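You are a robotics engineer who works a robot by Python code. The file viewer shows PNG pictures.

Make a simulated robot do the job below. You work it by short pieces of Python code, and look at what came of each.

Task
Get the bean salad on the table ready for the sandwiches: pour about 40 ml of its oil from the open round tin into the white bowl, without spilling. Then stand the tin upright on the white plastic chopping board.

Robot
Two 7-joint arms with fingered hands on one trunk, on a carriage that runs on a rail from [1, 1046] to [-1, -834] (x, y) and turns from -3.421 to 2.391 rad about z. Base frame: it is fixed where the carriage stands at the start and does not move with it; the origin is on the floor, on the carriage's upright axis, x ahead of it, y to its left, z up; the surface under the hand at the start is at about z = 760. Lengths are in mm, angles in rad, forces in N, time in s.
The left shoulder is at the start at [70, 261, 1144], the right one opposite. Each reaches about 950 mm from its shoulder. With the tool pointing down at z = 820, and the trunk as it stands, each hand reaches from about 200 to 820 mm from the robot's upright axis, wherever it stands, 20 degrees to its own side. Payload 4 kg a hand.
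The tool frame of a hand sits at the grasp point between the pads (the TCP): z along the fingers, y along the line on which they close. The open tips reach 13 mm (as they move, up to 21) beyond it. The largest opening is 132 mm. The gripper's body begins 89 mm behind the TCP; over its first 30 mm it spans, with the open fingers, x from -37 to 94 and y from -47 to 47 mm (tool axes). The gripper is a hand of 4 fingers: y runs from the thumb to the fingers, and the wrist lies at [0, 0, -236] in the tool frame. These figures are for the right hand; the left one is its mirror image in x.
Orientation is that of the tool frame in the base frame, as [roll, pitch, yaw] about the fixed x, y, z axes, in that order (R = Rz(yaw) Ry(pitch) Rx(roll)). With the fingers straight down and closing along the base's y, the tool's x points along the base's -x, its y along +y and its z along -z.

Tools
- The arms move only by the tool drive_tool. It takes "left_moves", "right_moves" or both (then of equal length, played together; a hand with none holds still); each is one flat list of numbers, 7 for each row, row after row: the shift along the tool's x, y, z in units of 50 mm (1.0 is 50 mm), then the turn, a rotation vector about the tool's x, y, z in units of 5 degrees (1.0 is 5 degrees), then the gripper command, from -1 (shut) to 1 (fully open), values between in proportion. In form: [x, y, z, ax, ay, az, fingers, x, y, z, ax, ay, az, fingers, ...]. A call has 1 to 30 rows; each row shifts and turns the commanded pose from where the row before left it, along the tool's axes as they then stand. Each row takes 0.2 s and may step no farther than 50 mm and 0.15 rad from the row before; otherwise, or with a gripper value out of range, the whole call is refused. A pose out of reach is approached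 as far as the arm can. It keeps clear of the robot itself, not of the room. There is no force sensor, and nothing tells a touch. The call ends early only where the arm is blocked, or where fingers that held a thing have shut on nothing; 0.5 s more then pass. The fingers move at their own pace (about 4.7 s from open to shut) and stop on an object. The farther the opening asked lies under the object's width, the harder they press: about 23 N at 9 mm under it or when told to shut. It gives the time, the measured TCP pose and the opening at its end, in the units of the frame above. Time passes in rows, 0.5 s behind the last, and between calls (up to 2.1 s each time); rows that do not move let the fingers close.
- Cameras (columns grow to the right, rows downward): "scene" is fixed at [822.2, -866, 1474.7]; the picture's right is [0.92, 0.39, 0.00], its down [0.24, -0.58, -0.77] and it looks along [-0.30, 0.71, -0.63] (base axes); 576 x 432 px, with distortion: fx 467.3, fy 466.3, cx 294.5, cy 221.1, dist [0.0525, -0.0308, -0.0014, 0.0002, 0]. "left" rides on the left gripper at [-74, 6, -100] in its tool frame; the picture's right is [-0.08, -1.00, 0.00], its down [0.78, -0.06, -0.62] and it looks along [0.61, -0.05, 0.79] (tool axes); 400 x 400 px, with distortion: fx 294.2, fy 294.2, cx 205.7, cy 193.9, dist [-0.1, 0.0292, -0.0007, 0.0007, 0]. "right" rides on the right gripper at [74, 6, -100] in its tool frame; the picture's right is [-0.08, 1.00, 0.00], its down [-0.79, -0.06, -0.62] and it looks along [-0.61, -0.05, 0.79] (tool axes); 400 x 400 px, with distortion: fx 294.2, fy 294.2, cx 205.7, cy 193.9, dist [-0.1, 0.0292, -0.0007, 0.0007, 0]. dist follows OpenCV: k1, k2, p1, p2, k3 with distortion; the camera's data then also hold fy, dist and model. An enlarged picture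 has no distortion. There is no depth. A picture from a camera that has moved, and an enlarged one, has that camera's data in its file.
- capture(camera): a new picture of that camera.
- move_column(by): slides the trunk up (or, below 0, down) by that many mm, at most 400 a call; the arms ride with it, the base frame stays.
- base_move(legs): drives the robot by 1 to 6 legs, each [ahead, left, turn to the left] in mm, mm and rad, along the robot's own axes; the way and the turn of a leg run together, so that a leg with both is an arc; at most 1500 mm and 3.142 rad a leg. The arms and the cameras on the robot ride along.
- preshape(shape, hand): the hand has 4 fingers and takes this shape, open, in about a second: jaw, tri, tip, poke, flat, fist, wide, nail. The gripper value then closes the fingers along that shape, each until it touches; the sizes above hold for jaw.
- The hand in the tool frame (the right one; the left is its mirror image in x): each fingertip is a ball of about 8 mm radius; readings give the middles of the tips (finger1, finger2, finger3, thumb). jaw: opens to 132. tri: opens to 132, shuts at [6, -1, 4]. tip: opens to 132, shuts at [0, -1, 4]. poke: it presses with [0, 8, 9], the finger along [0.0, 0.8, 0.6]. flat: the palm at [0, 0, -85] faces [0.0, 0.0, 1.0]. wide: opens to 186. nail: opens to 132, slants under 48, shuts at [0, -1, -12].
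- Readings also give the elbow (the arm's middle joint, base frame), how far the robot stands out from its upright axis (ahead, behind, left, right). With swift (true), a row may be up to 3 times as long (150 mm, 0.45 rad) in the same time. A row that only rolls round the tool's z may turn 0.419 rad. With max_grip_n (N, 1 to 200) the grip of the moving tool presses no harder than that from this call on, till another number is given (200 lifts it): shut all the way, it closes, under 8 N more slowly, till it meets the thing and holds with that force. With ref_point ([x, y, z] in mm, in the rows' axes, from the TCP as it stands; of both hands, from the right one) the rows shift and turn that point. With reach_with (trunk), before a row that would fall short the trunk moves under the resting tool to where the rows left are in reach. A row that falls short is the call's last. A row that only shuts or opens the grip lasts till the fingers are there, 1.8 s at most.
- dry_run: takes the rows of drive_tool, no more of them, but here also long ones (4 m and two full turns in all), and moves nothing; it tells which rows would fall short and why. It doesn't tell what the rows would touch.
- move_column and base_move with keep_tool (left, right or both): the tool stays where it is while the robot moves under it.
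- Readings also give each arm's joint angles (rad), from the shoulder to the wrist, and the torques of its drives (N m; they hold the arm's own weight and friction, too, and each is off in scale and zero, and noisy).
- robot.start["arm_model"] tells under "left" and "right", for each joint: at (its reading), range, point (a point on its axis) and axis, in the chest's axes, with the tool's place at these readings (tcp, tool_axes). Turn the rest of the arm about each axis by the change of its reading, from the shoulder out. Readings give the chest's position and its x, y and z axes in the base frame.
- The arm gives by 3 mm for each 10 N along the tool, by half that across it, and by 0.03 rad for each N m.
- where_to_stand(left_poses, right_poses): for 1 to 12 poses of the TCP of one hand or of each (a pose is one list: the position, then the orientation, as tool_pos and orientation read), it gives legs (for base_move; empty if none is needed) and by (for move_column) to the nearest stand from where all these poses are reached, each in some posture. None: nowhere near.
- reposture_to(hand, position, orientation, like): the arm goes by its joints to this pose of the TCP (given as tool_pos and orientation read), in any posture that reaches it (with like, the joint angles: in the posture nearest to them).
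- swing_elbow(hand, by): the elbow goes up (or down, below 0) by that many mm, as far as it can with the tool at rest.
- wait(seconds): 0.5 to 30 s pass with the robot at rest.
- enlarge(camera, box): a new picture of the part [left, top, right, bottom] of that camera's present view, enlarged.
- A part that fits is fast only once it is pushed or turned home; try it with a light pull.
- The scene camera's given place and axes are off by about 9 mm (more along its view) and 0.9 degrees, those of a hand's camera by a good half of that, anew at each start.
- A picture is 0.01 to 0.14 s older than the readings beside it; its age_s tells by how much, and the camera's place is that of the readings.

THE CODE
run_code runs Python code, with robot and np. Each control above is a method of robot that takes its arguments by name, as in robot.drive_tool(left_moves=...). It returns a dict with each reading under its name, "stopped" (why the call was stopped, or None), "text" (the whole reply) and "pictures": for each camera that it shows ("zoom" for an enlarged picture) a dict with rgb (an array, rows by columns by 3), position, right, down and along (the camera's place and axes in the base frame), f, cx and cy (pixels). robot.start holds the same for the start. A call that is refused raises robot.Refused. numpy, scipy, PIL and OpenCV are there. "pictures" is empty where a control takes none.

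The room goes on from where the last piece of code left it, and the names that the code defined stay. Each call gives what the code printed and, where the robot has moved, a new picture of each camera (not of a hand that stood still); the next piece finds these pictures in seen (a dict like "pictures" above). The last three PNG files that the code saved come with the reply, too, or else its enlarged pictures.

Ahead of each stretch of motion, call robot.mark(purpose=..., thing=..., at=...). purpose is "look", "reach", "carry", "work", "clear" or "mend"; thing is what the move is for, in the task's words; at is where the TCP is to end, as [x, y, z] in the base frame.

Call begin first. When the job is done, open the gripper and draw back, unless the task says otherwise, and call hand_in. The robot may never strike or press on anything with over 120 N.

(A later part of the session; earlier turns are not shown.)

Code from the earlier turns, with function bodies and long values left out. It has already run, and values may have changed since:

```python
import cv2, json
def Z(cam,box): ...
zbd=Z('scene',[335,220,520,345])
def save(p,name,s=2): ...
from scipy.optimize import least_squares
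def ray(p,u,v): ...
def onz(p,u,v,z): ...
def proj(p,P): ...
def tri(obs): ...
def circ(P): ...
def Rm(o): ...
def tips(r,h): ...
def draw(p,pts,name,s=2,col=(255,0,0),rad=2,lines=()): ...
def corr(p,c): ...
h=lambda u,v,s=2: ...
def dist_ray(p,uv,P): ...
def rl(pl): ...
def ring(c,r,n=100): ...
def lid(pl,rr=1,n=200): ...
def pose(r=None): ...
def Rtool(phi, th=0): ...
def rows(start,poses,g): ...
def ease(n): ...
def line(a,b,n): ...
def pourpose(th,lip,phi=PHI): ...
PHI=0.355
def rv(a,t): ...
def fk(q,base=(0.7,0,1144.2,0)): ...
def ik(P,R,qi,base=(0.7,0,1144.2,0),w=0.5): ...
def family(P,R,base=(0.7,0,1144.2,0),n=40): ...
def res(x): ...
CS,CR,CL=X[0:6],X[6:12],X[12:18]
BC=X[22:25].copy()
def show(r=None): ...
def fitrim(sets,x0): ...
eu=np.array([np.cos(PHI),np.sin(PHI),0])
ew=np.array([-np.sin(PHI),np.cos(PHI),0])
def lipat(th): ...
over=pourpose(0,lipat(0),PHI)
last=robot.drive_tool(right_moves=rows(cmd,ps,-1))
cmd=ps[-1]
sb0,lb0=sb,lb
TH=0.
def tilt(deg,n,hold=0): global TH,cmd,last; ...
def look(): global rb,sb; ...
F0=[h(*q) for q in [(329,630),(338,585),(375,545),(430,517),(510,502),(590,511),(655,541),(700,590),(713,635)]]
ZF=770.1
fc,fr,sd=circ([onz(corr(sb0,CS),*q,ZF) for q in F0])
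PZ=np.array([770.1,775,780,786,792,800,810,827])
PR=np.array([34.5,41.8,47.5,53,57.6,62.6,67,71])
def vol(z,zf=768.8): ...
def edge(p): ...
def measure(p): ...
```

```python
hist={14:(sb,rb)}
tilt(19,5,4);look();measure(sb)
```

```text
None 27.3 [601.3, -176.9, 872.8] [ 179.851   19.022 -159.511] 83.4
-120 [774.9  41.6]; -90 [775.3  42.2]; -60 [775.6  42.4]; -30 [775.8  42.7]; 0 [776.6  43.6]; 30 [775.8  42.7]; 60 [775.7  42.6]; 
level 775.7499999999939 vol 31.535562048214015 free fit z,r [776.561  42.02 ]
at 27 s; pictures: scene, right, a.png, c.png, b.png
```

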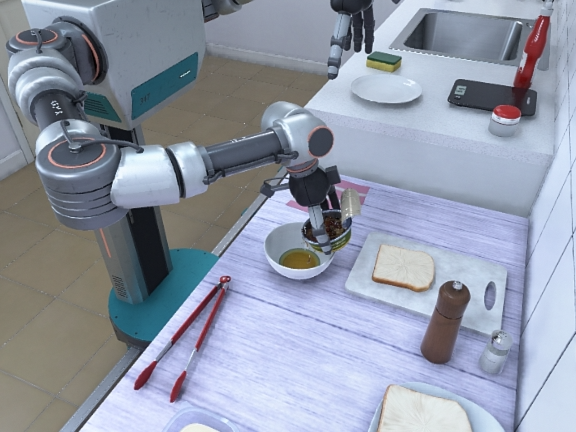

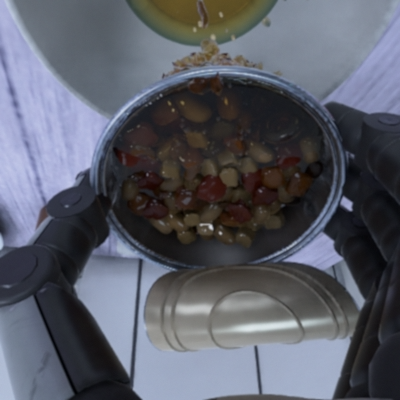

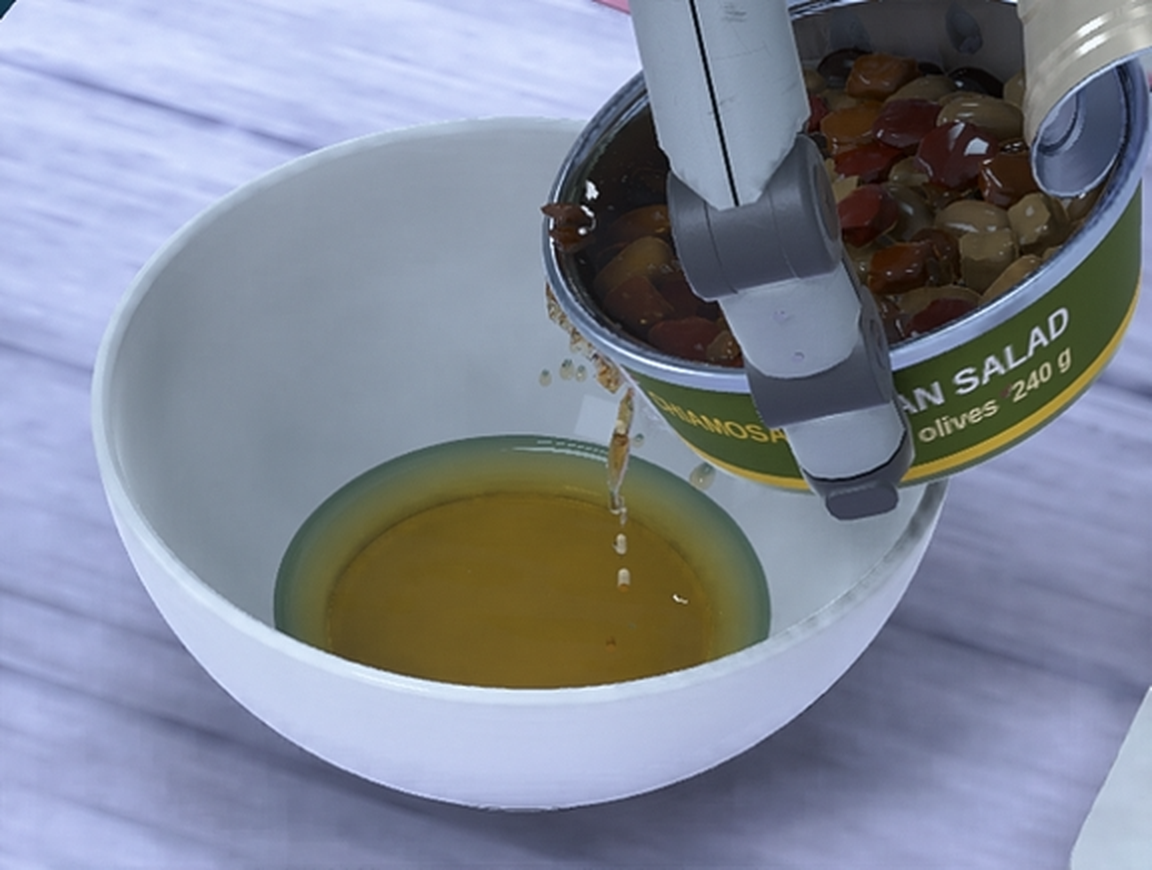

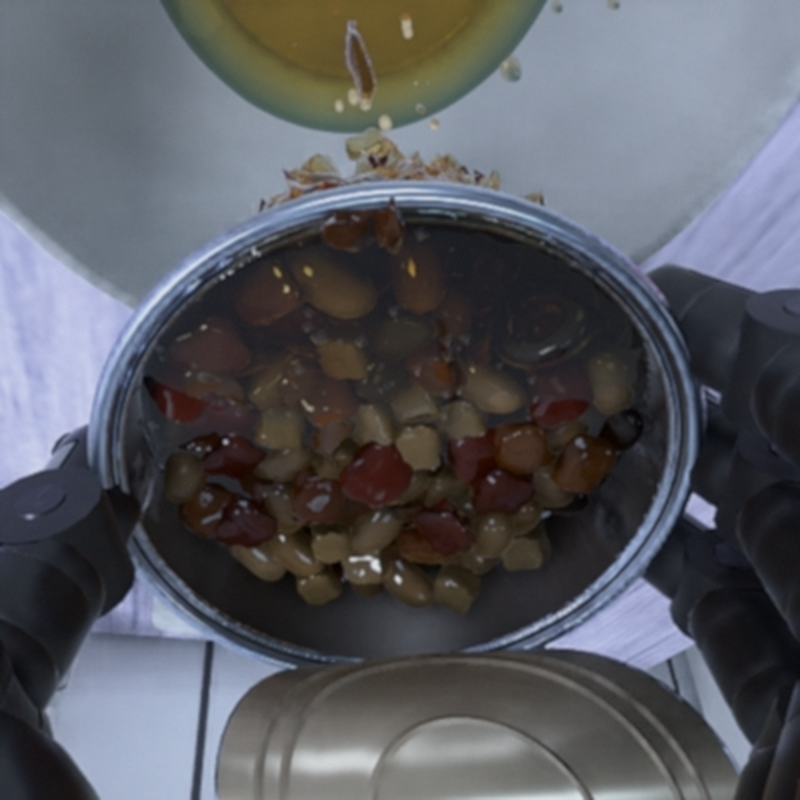

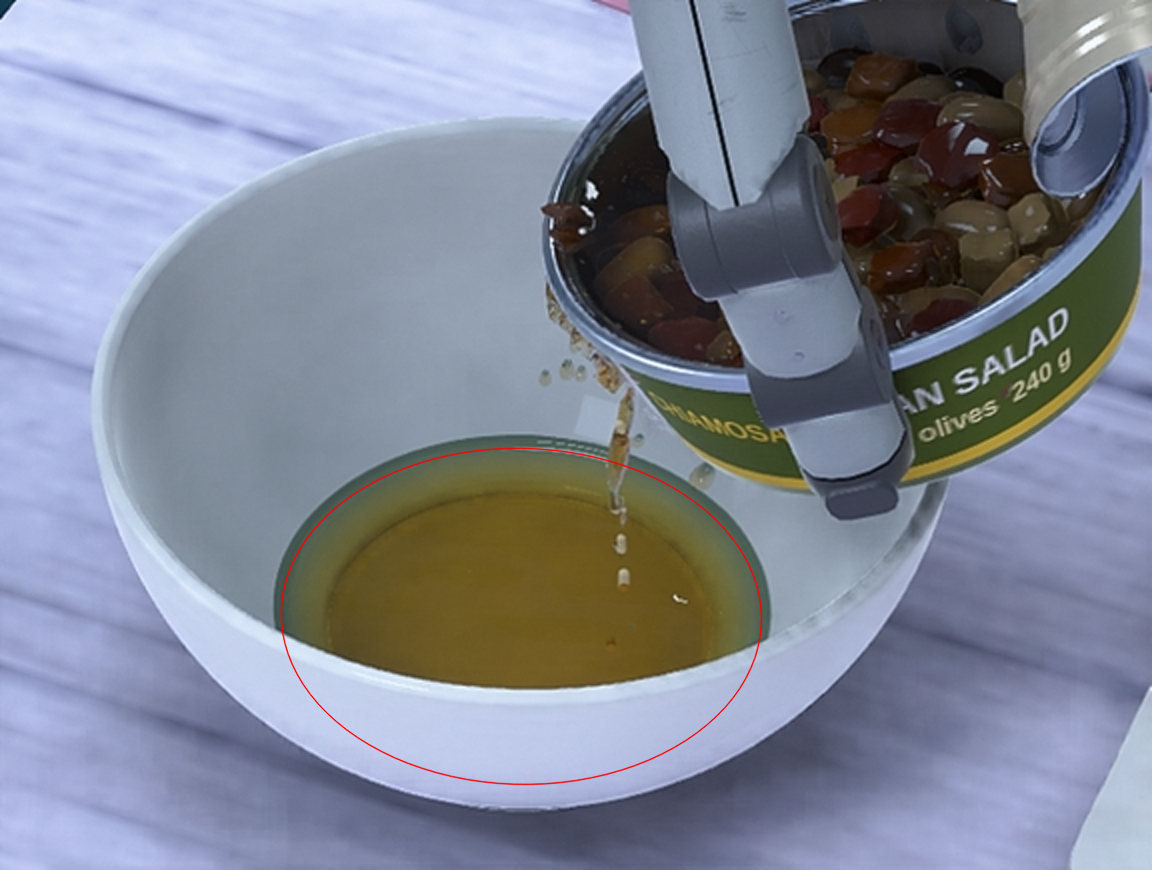

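```python
look();measure(sb);hist[19]=(sb,rb)
```

```text
-120 [776.3  43.3]; -90 [776.7  43.8]; -60 [777.  44.]; -30 [777.2  44.3]; 0 [776.7  43.7]; 30 [777.2  44.3]; 60 [776.9  43.9]; 
level 776.9499999999928 vol 38.6170745585225 free fit z,r [777.622  43.617]
at 30 s; pictures: a.png, c.png, b.png
```

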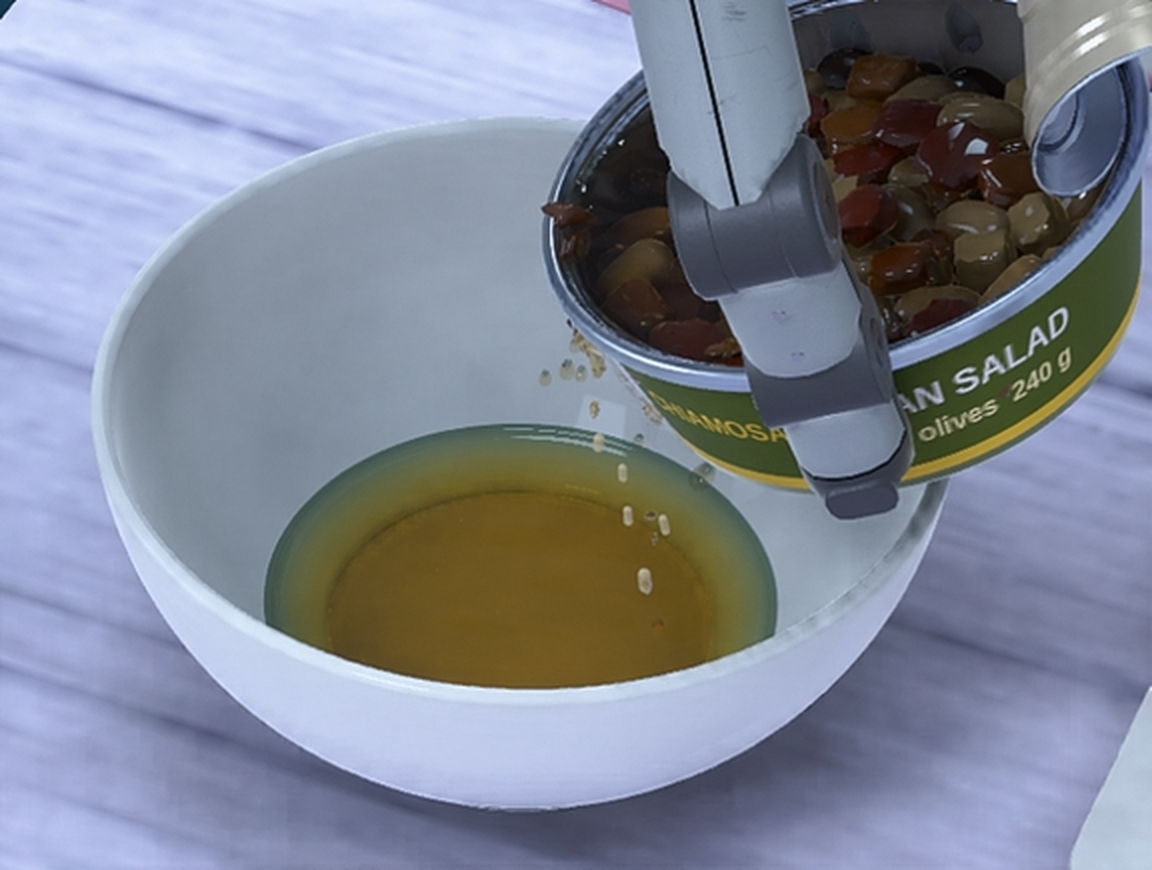

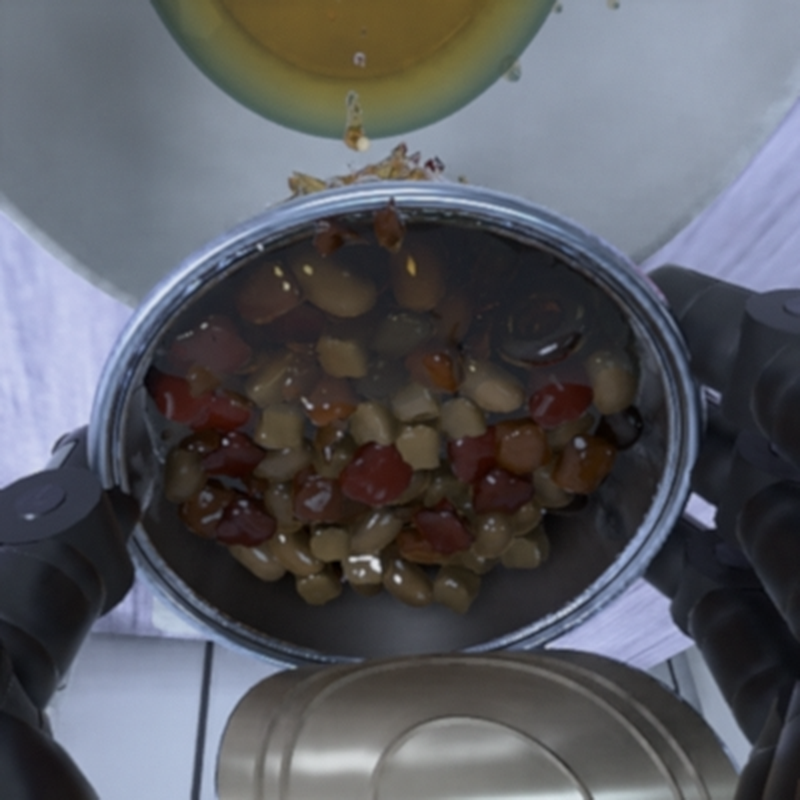

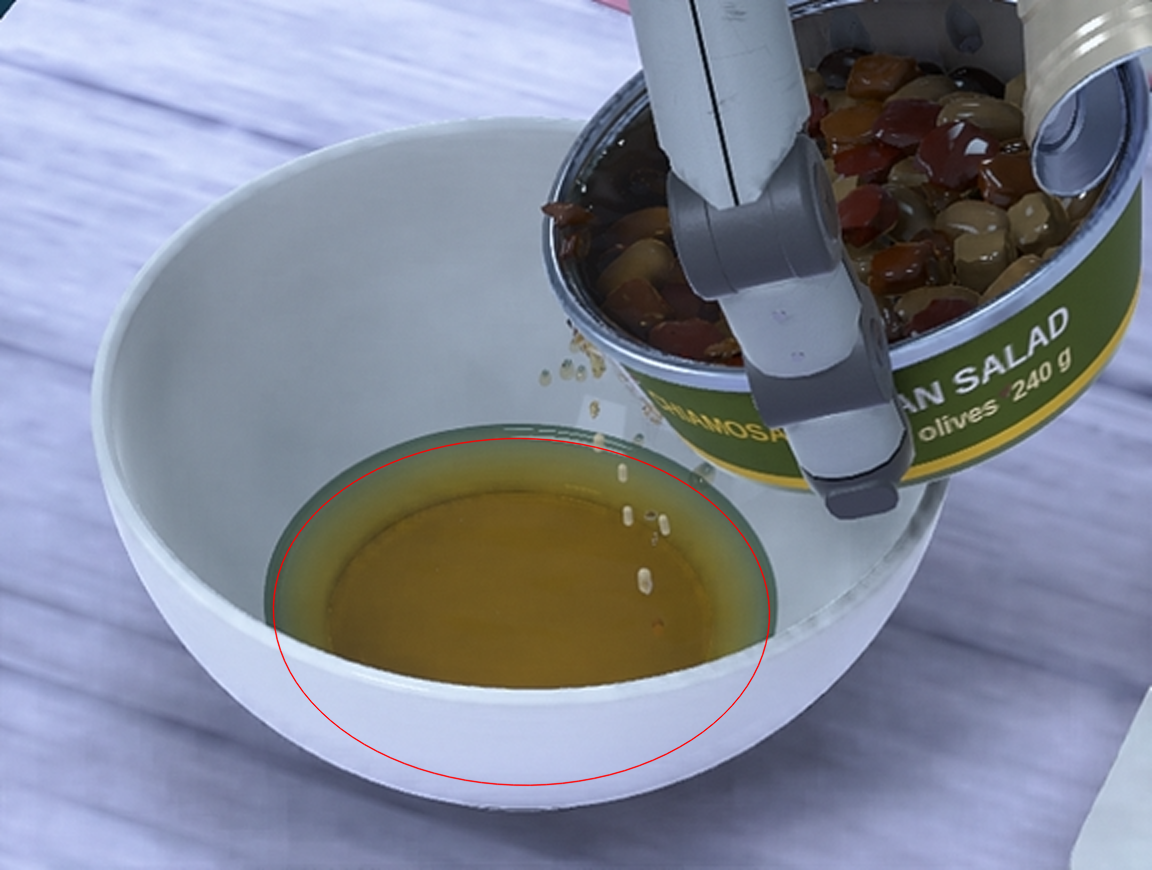

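```python
robot.mark(purpose='work',thing='oil from the tin into the white bowl',at=[float(v) for v in over[0]])
ps=[pourpose(np.radians(d),lipat(np.radians(d)),PHI) for d in (16.5,13,9.5,6,3,1,0)]
last=robot.drive_tool(right_moves=rows(cmd,ps,-1));cmd=ps[-1];TH=0.;show();look()
```

```text
stopped None
time 31.3
right_tool_pos [600.6, -177.3, 869.9]
right_orientation [-3.14, 0.002, -2.779]
right_finger_gap 83.4
right_fingertips [[23.4, 46.9, 5.6], [-0.2, 51.7, 5.1], [-22.4, 47.4, 5.0], [0.4, -57.2, 3.6]]
right_joint angles [1.494, 0.581, -1.552, 1.393, -1.63, 1.539, 2.019]
right_joint torques [17.43, 0.0, 12.19, 2.08, 1.35, 0.24, 0.07]
chest position [0.5, 0.2, 1142.8]
at 31 s; pictures: scene, right, a.png, c.png
```

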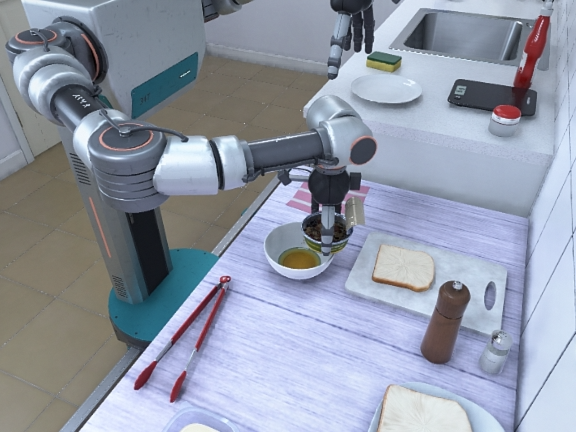

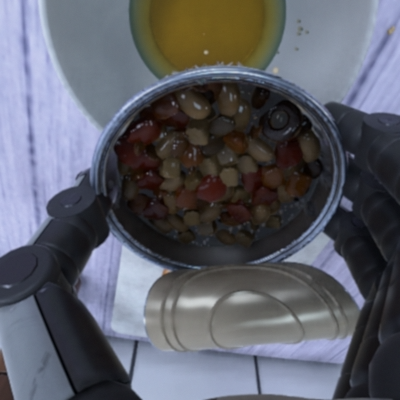

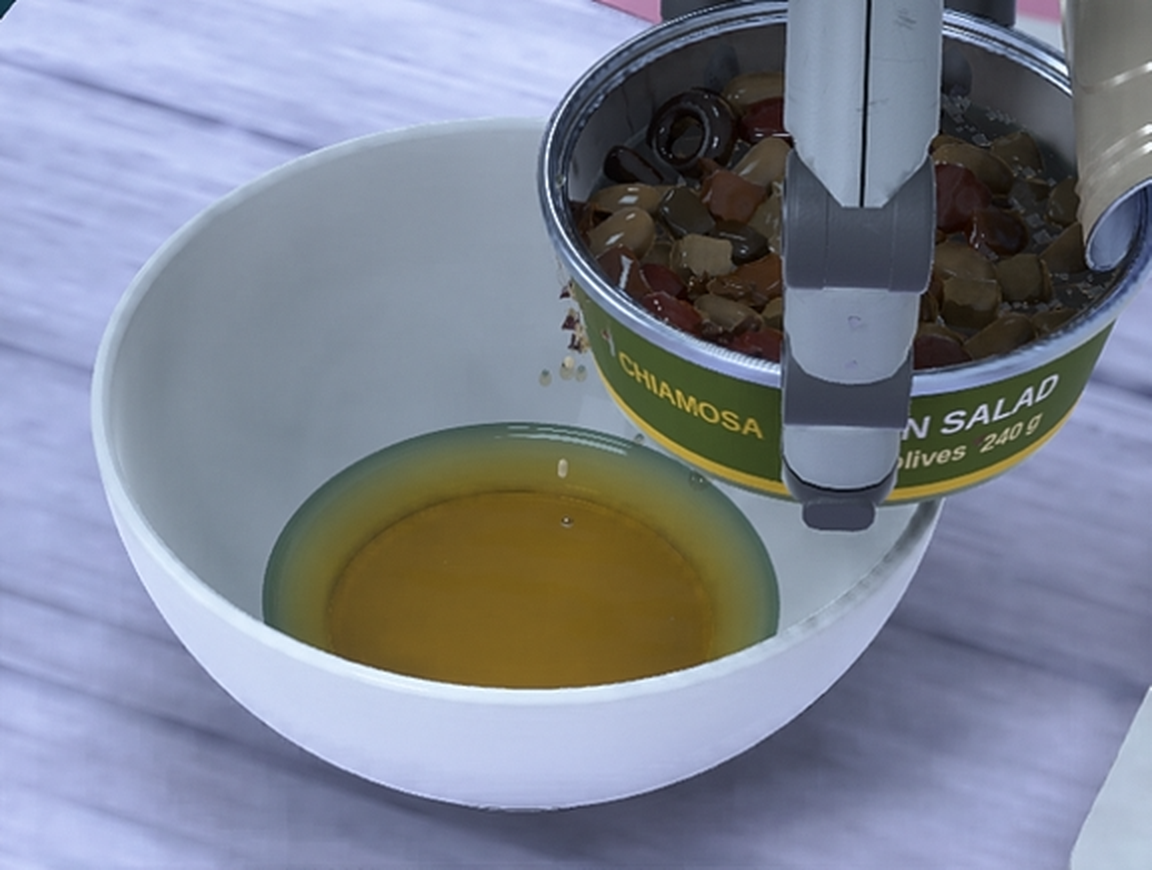

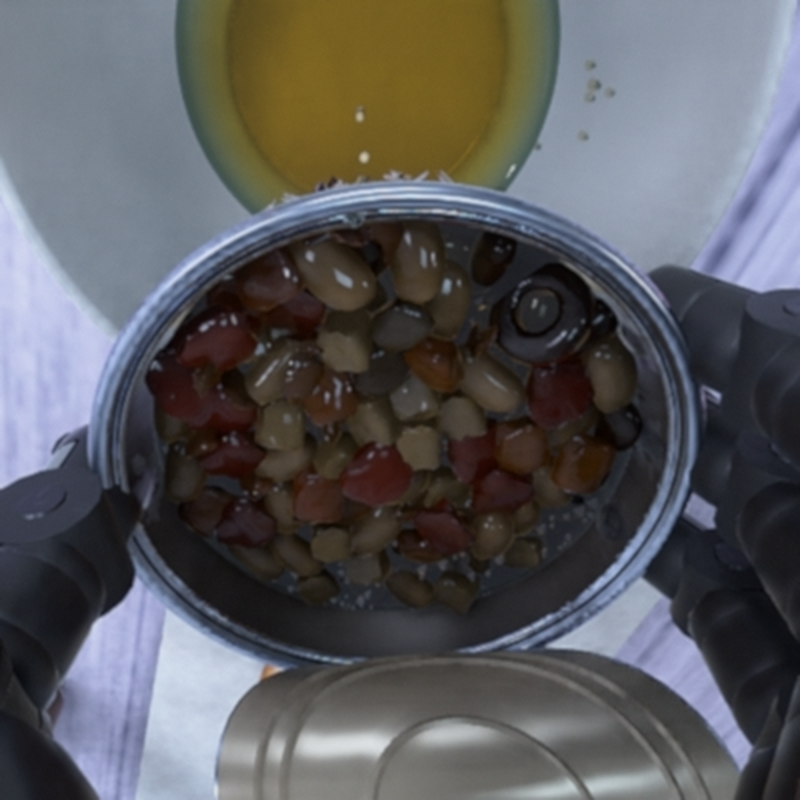

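```python
look()
from scipy.ndimage import map_coordinates
def redge(pc,z,r0,r1,angs,kind='edge'):
    im=cv2.GaussianBlur(pc['rgb'].astype(np.float32).mean(2),(0,0),0.7);out=[]
    rr=np.arange(r0,r1,0.05)
    for a in np.radians(angs):
        Pq=np.r_[fc,z]+np.outer(rr,np.sin(a)*eu+np.cos(a)*ew);q=proj(pc,Pq)
        v=map_coordinates(im,[q[:,1],q[:,0]],order=3,mode='nearest')
        i=np.argmax(np.gradient(v)) if kind=='edge' else np.argmin(v)
        out.append(q[i])
    return np.array(out)
ps_=corr(sb,CS);E=redge(ps_,778.5,42,49,list(range(-95,-5,5))+list(range(55,100,5)))
s=least_squares(lambda x:[np.linalg.norm(onz(ps_,*q,x[0])[:2]-fc)-x[1] for q in E],[778,45],loss='soft_l1',f_scale=.2);print('pool scene',s.x,np.std(s.fun))
p0_=corr(sb0,CS);E0=redge(p0_,770.1,32,37,list(range(-90,90,5)),'min')
s0=least_squares(lambda x:[np.linalg.norm(onz(p0_,*q,x[0])[:2]-fc)-x[1] for q in E0],[770,35],loss='soft_l1',f_scale=.2);print('ring scene',s0.x,np.std(s0.fun))
pr_=corr(rb,CR);Er=redge(pr_,778.5,38,52,list(range(-10,45,5))+list(range(130,190,5)))
print('pool right',circ([onz(pr_,*q,s.x[0]) for q in Er]))
print('ring right',circ([onz(pr_,*h(*q),770.1) for q in [(233,5),(229,55),(243,120),(275,165),(310,188),(440,176),(480,135),(503,80),(505,15)]]))
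zp,rp=s.x;zr_,rr_=s0.x
hh=zp-zr_;print('frustum',np.pi*hh/3*(rp**2+rp*rr_+rr_**2)/1000)
# colour vs depth
def lin(v): return (v/255.)**2.2
for nm,p in [('empty',sb0),('14',hist[14][0]),('19',hist[19][0]),('now',sb)]:
    im=p['rgb'].astype(float);print(nm,im[285:320,195:240].mean((0,1)),im[130:170,120:200].mean((0,1)),np.log(lin(im[285:320,195:240].mean((0,1)))/lin(im[130:170,120:200].mean((0,1)))))
im=cv2.GaussianBlur(rb['rgb'].astype(np.float32),(0,0),0.6)
for u in range(86,135,2): print(u,im[16:30,u].mean(0).round(),end=' | ')
```

```text
pool scene [778.931  44.154] 0.09800968084439363
ring scene [769.37   34.576] 0.39746314498683205
pool right (array([ 551.05 , -196.542]), np.float64(43.99492733610995), np.float64(0.951402009785352))
ring right (array([ 549.953, -196.779]), np.float64(34.56183061066146), np.float64(0.39324677380022993))
frustum 46.776795324775556
empty [145.402 161.081 178.123] [127.634 139.647 153.717] [0.287 0.314 0.324]
14 [109.721  92.942  47.342] [134.341 146.404 161.563] [-0.445 -1.    -2.701]
19 [106.528  84.408  32.452] [135.54  147.607 162.905] [-0.53  -1.23  -3.549]
now [102.552  90.751  76.408] [128.994 140.885 154.913] [-0.505 -0.968 -1.555]
86 [122. 134. 146.] | 88 [122. 133. 145.] | 90 [114. 125. 134.] | 92 [79. 93. 98.] | 94 [73. 87. 91.] | 96 [81. 93. 96.] | 98 [85. 95. 96.] | 100 [88. 95. 94.] | 102 [90. 95. 92.] | 104 [91. 94. 91.] | 106 [92. 93. 88.] | 108 [93. 92. 86.] | 110 [94. 91. 84.] | 112 [87. 84. 76.] | 114 [78. 74. 66.] | 116 [79. 74. 65.] | 118 [84. 77. 68.] | 120 [85. 77. 68.] | 122 [86. 79. 69.] | 124 [89. 80. 70.] | 126 [90. 82. 71.] | 128 [92. 84. 73.] | 130 [94. 85. 73.] | 132 [96. 86. 75.] | 134 [98. 88. 76.] |
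at 34 s; pictures: a.png, c.png
```

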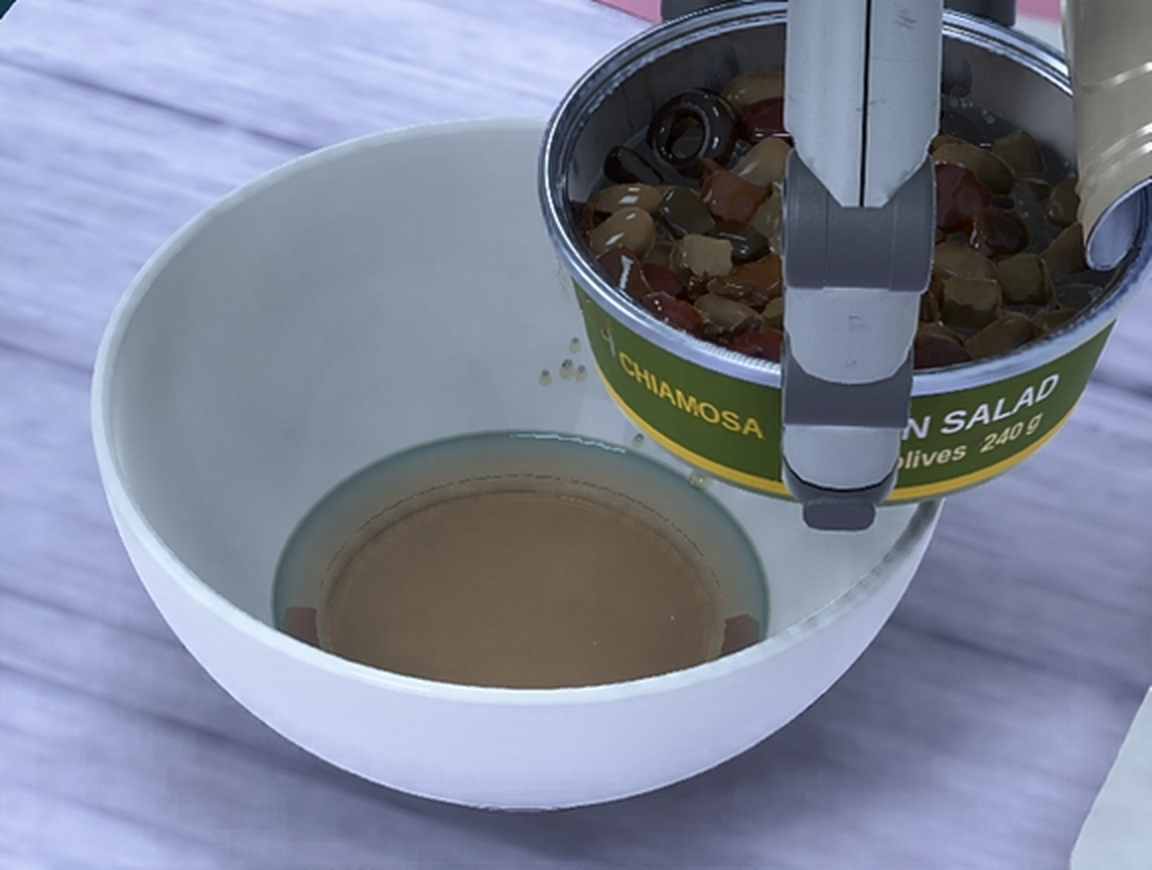

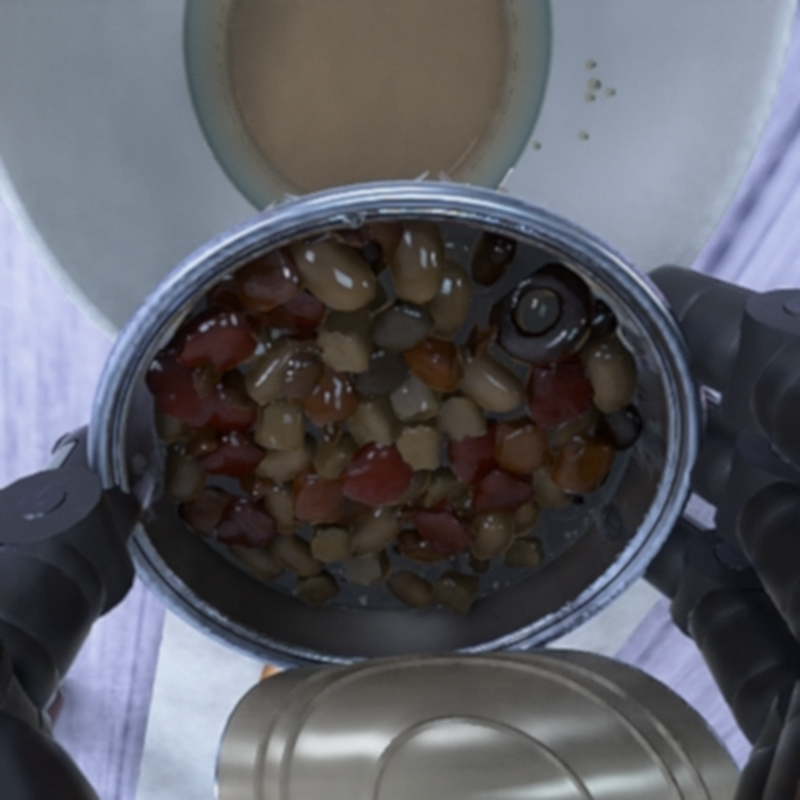

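```python
PLACE=np.array([882,-112,800.])
robot.mark(purpose='carry',thing='open round tin',at=[float(v) for v in PLACE])
a=cmd[0];b=np.array([690,-157,895.])
ps=[(np.r_[a[:2]+(b-a)[:2]*s,a[2]+(b-a)[2]*(1-(1-s)**2)],Rtool(PHI)) for s in ease(7)]
last=robot.drive_tool(right_moves=rows(cmd,ps,-1));cmd=ps[-1];show()
if last['stopped'] is None:
    last=robot.base_move(legs=[[0,0,0.9]],keep_tool='right');print(last['text'])
```

```text
stopped None
time 35.2
right_tool_pos [688.3, -155.7, 894.7]
right_orientation [-3.14, 0.0, -2.779]
right_finger_gap 83.4
right_fingertips [[23.4, 46.9, 5.6], [-0.2, 51.7, 5.1], [-22.4, 47.4, 5.0], [0.4, -57.2, 3.6]]
right_joint angles [1.545, 0.361, -1.553, 0.937, -1.597, 1.566, 1.784]
right_joint torques [19.54, 0.38, 9.45, 1.91, 1.17, 0.12, 0.11]
chest position [0.6, 0.3, 1143.1]
time: 42.8
left_tool_pos: [345.7, 439.1, 1146.9]
left_orientation: [-3.141, -0.001, -2.25]
left_finger_gap: 131.7
left_shape: jaw
left_fingertips: [[-22.8, 74.5, 4.7], [-0.4, 74.1, 5.1], [23.2, 74.3, 5.4], [-0.1, -76.5, 3.9]]
left_joint angles: [1.93, 0.159, -1.466, 1.1, -1.316, 1.869, -0.572]
left_joint torques: [22.75, 3.21, 10.2, -2.93, 0.83, 0.11, -0.49]
left_elbow: [37.7, 506.0, 1280.5]
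right_tool_pos: [687.3, -161.0, 893.3]
right_orientation: [3.139, -0.002, -2.792]
right_finger_gap: 83.4
right_shape: jaw
right_fingertips: [[23.4, 46.9, 5.6], [-0.2, 51.7, 5.1], [-22.4, 47.4, 5.0], [0.4, -57.2, 3.6]]
right_joint angles: [1.494, 1.915, -1.56, 1.772, -1.553, 1.504, 1.97]
right_joint torques: [2.08, 1.51, 11.53, 1.84, 1.28, 0.08, 0.09]
right_elbow: [469.8, -411.9, 1148.9]
trunk travel left (down, up): [-621.0, 319.0]
robot x, y, heading: [0.9, 2.4, 0.892]
stands out: [1055.0, 889.0, 883.0, 749.0]
chest position: [0.6, 0.3, 1143.2]
chest axes: [[0.6278, 0.7784, -0.0001], [-0.7784, 0.6278, 0.0002], [0.0002, 0.0, 1.0]]
at 43 s; pictures: scene, right, left
```

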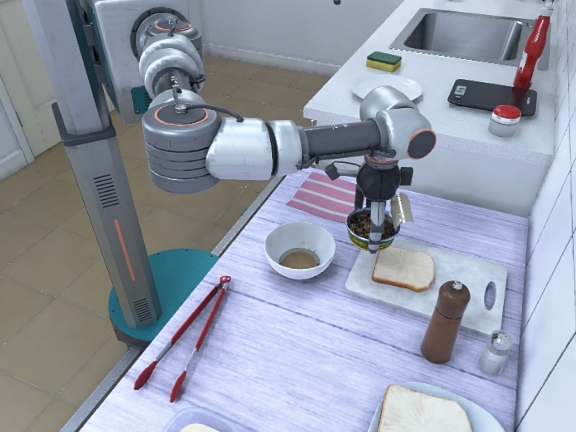

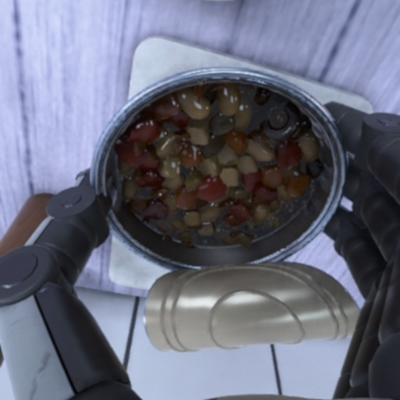

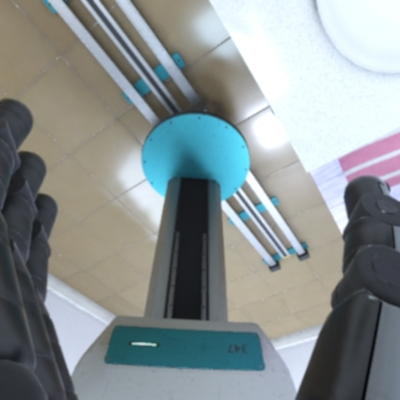

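```python
q1=Z('scene',[335,255,415,315]);q2=Z('scene',[410,240,530,345]);q3=Z('right',[110,20,210,120])
save(q1,'a.png',2);save(q3,'c.png',2)
B=corr(zbd,CS)
for n,q,z in [('board',(113,54),770),('board',(25,238),770),('board',(538,168),770),('board',(514,388),770),('bread',(292,232),782),('bread',(311,170),782),('bread',(282,121),782),('breadlow',(294,240),770),('hole',(465,265),770),('hole',(502,250),770),('hole',(489,212),770),('hole',(479,303),770)]:
    print(n,onz(B,*q,z).round())
draw(corr(q2,CS),[],'b.png',lines=[ring([*PLACE[:2],770],41),ring([*PLACE[:2],782],45)])
print(robot.dry_run(right_moves=rows(pose(),[(PLACE+[0,0,50],Rtool(PHI)),(PLACE,Rtool(PHI)),(PLACE+[0,0,100],Rtool(PHI)),(PLACE+[-120,-30,200],Rtool(PHI))],-1))['text'])
```

```text
board [661. -25. 770.]
board [ 660. -226.  770.]
board [959. -26. 770.]
board [ 958. -224.  770.]
bread [ 816. -164.  782.]
bread [ 818. -103.  782.]
bread [791. -62. 782.]
breadlow [ 819. -158.  770.]
hole [ 922. -137.  770.]
hole [ 943. -114.  770.]
hole [932. -82. 770.]
hole [ 933. -166.  770.]
every row is in reach
right fingertips at the last pose, as now bent (base frame): [[724.0, -107.0, 996.0], [743.0, -93.0, 996.0], [767.0, -90.0, 996.0], [781.0, -195.0, 998.0]]
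at 46 s; pictures: scene, a.png, c.png, b.png
```

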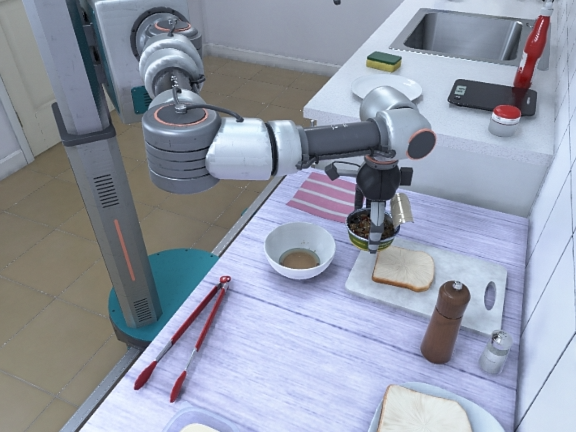

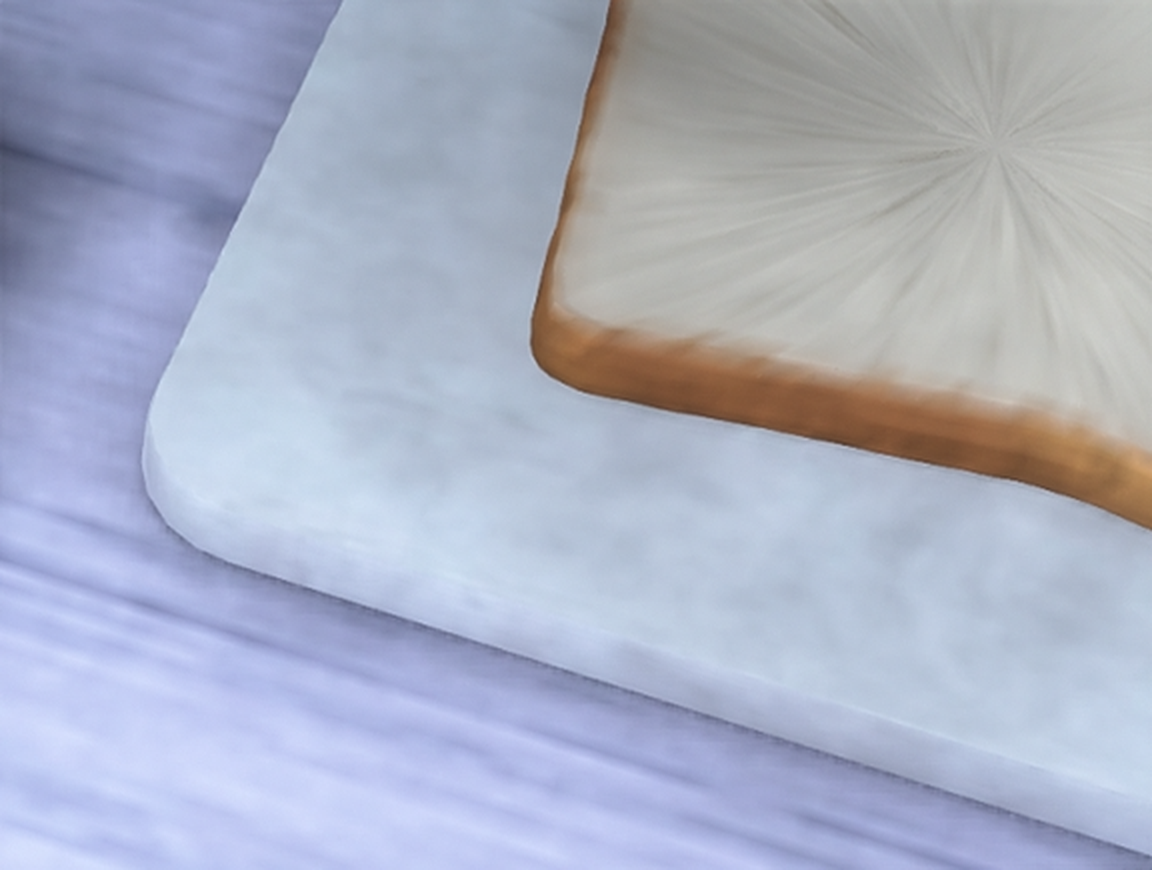

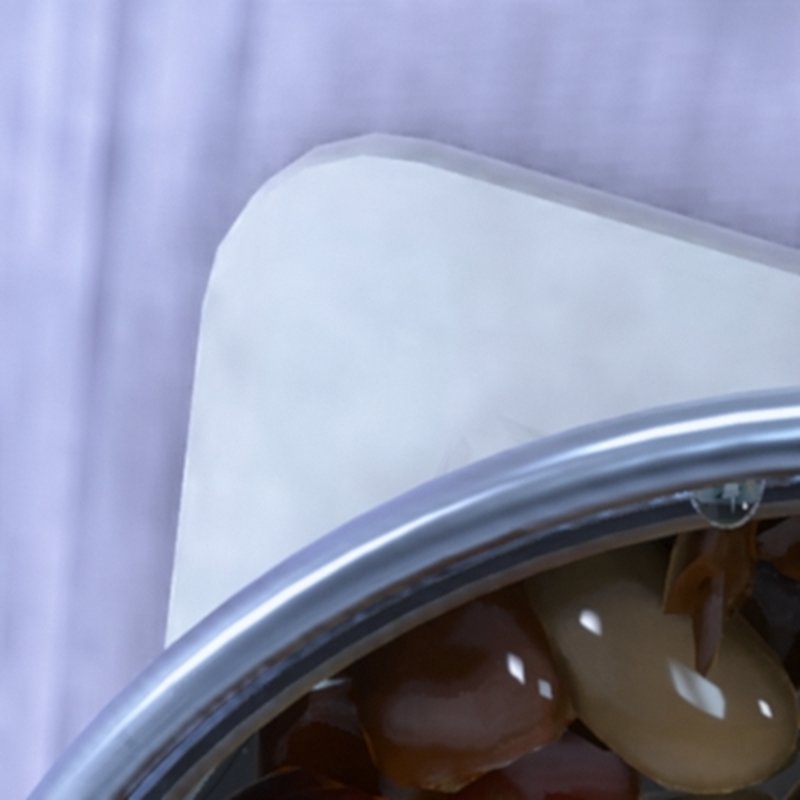

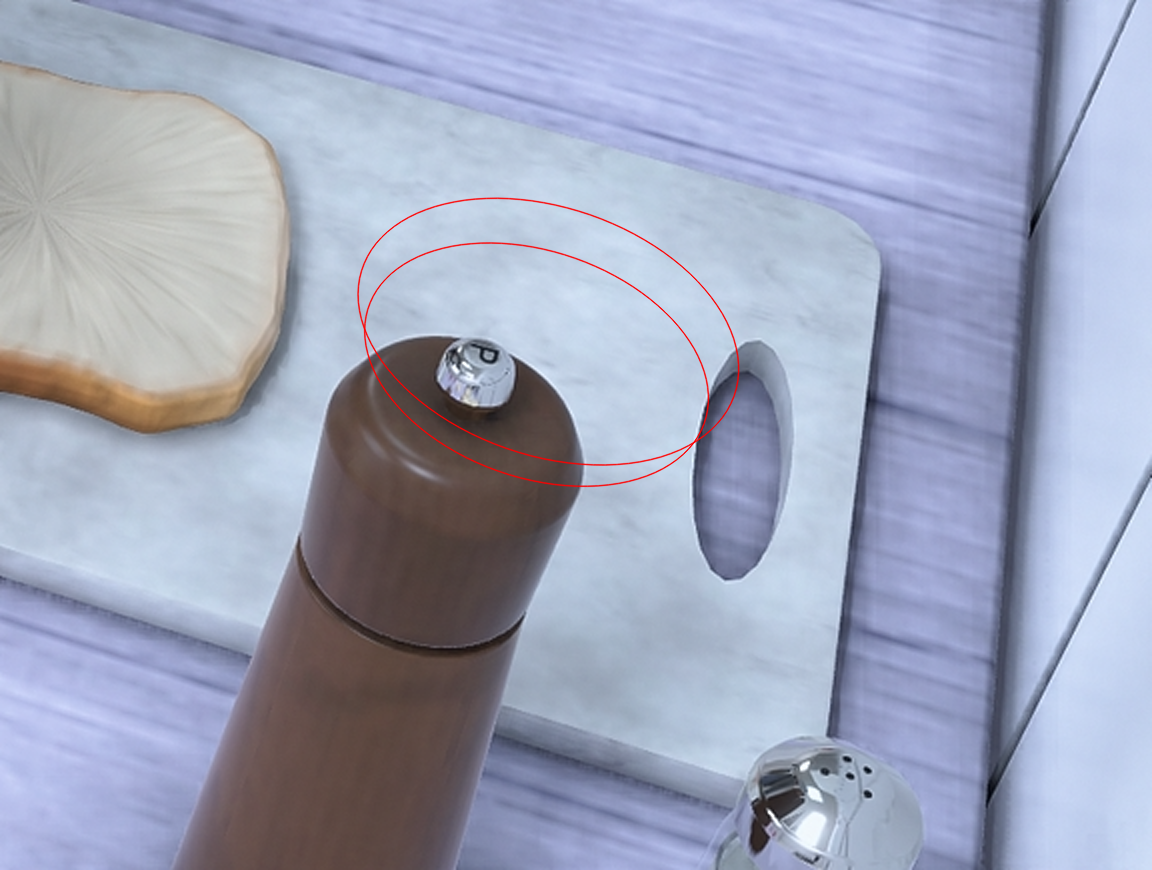

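```python
pq=corr(q2,CS);top=onz(pq,*h(757,341),772);o,d=ray(pq,*h(746,372));t=((top-o)[:2]@d[:2])/(d[:2]@d[:2]);print('hole depth',top[2]-(o+d*t)[2])
pq=corr(q1,CS);top=onz(pq,*h(900,724),772);o,d=ray(pq,*h(900,777));t=(top[1]-o[1])/d[1];print('edge depth',top[2]-(o+d*t)[2],top)
print('hand cam edges',[onz(corr(q3,CR),*h(*q),772).round(1) for q in [(203,305),(168,640),(440,168),(795,273)]],'scene',onz(pq,*h(250,190),772))
PLACE=np.array([877,-112,801.3])
robot.mark(purpose='carry',thing='open round tin',at=[float(v) for v in PLACE])
st=pose();a=st[0];b=PLACE+[0,0,22]
ps=[(np.r_[a[:2]+(b-a)[:2]*s,a[2]+(b-a)[2]*s**2.5],Q) for s,(_,Q) in zip(ease(12),line(st,(b,Rtool(PHI)),12))]
last=robot.drive_tool(right_moves=rows(st,ps,-1));cmd=ps[-1];show()
q2=Z('scene',[410,215,530,325]);draw(corr(q2,CS),tips(last,'right'),'b.png',lines=[ring([*PLACE[:2],772],41)])
```

```text
hole depth 11.013805545664809
edge depth 10.172583491477553 [ 770.698 -225.339  772.   ]
hand cam edges [array([ 676.1, -223.1,  772. ]), array([ 709.1, -222.9,  772. ]), array([ 658.8, -203.6,  772. ]), array([ 658.7, -169.9,  772. ])] scene [ 659.117 -162.753  772.   ]
stopped None
time 48.9
right_tool_pos [875.3, -111.9, 823.0]
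right_orientation [3.141, -0.002, -2.782]
right_finger_gap 83.4
right_fingertips [[23.4, 46.9, 5.6], [-0.2, 51.7, 5.1], [-22.4, 47.4, 5.0], [0.4, -57.2, 3.6]]
right_joint angles [1.351, 1.393, -1.58, 0.894, -1.457, 1.372, 1.593]
right_joint torques [9.16, 5.15, 9.63, 0.55, 1.18, 0.12, 0.06]
chest position [0.8, 0.4, 1143.2]
at 49 s; pictures: scene, right, b.png
```

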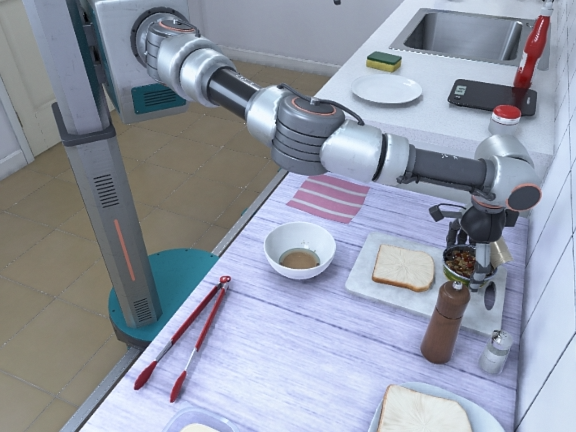

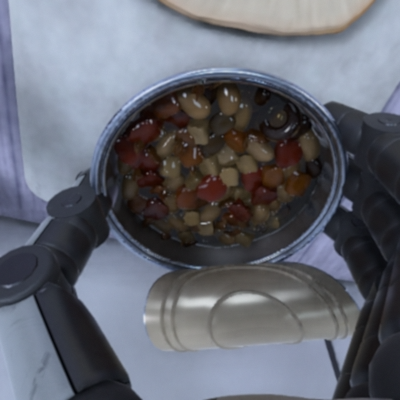

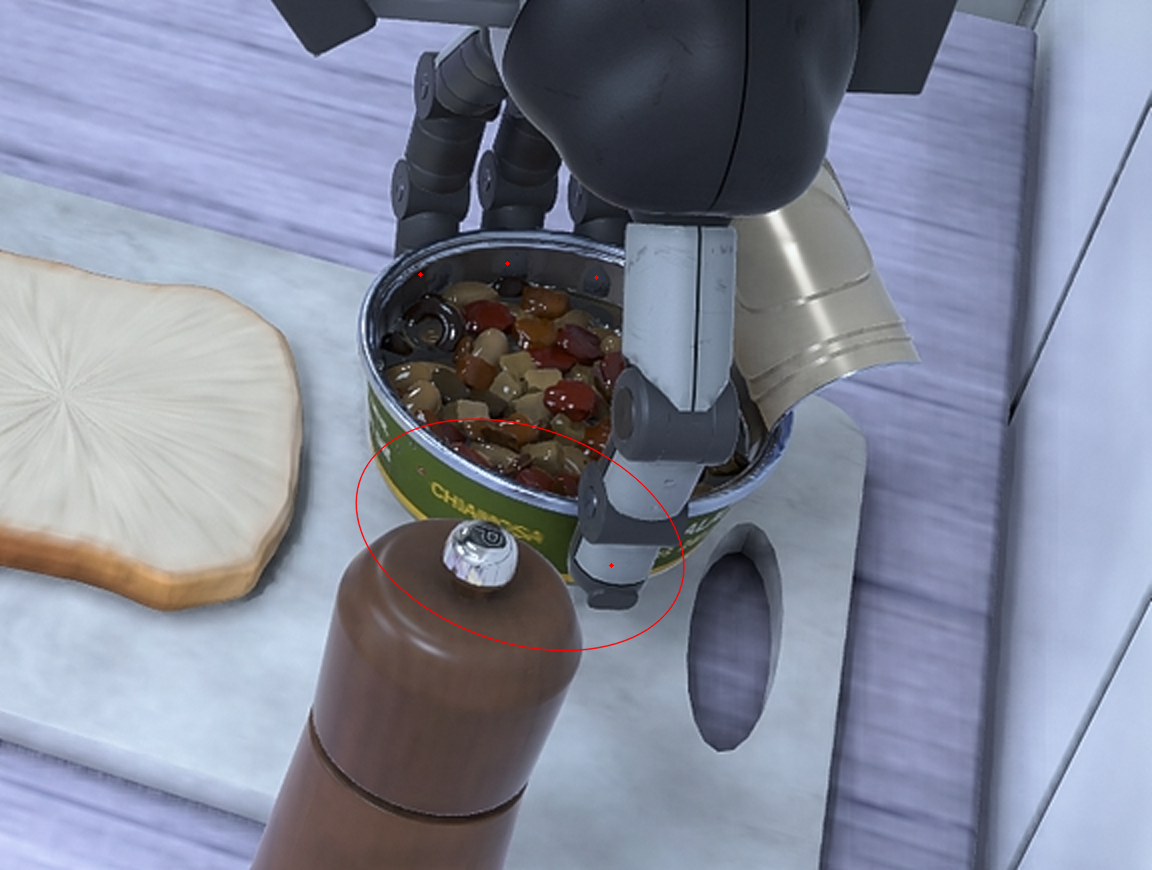

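```python
PLACE=np.array([878,-112,799.3])
robot.mark(purpose='carry',thing='open round tin',at=[float(v) for v in PLACE])
ps=line(cmd,(PLACE,Rtool(PHI)),5)
last=robot.drive_tool(right_moves=rows(cmd,ps,-1));cmd=ps[-1];show()
q2=Z('scene',[410,215,530,325]);draw(corr(q2,CS),[],'b.png',lines=[ring([*last['right_tool_pos'][:2],770.5],41)])
```

```text
stopped None
time 50.2
right_tool_pos [878.9, -111.2, 801.3]
right_orientation [3.141, 0.0, -2.782]
right_finger_gap 83.4
right_fingertips [[23.4, 46.9, 5.6], [-0.2, 51.7, 5.1], [-22.4, 47.4, 5.0], [0.4, -57.2, 3.6]]
right_joint angles [1.297, 1.375, -1.59, 0.864, -1.422, 1.318, 1.576]
right_joint torques [9.26, 6.24, 9.21, 0.56, 1.2, 0.15, 0.03]
chest position [0.6, 0.2, 1143.2]
at 50 s; pictures: scene, right, b.png
```

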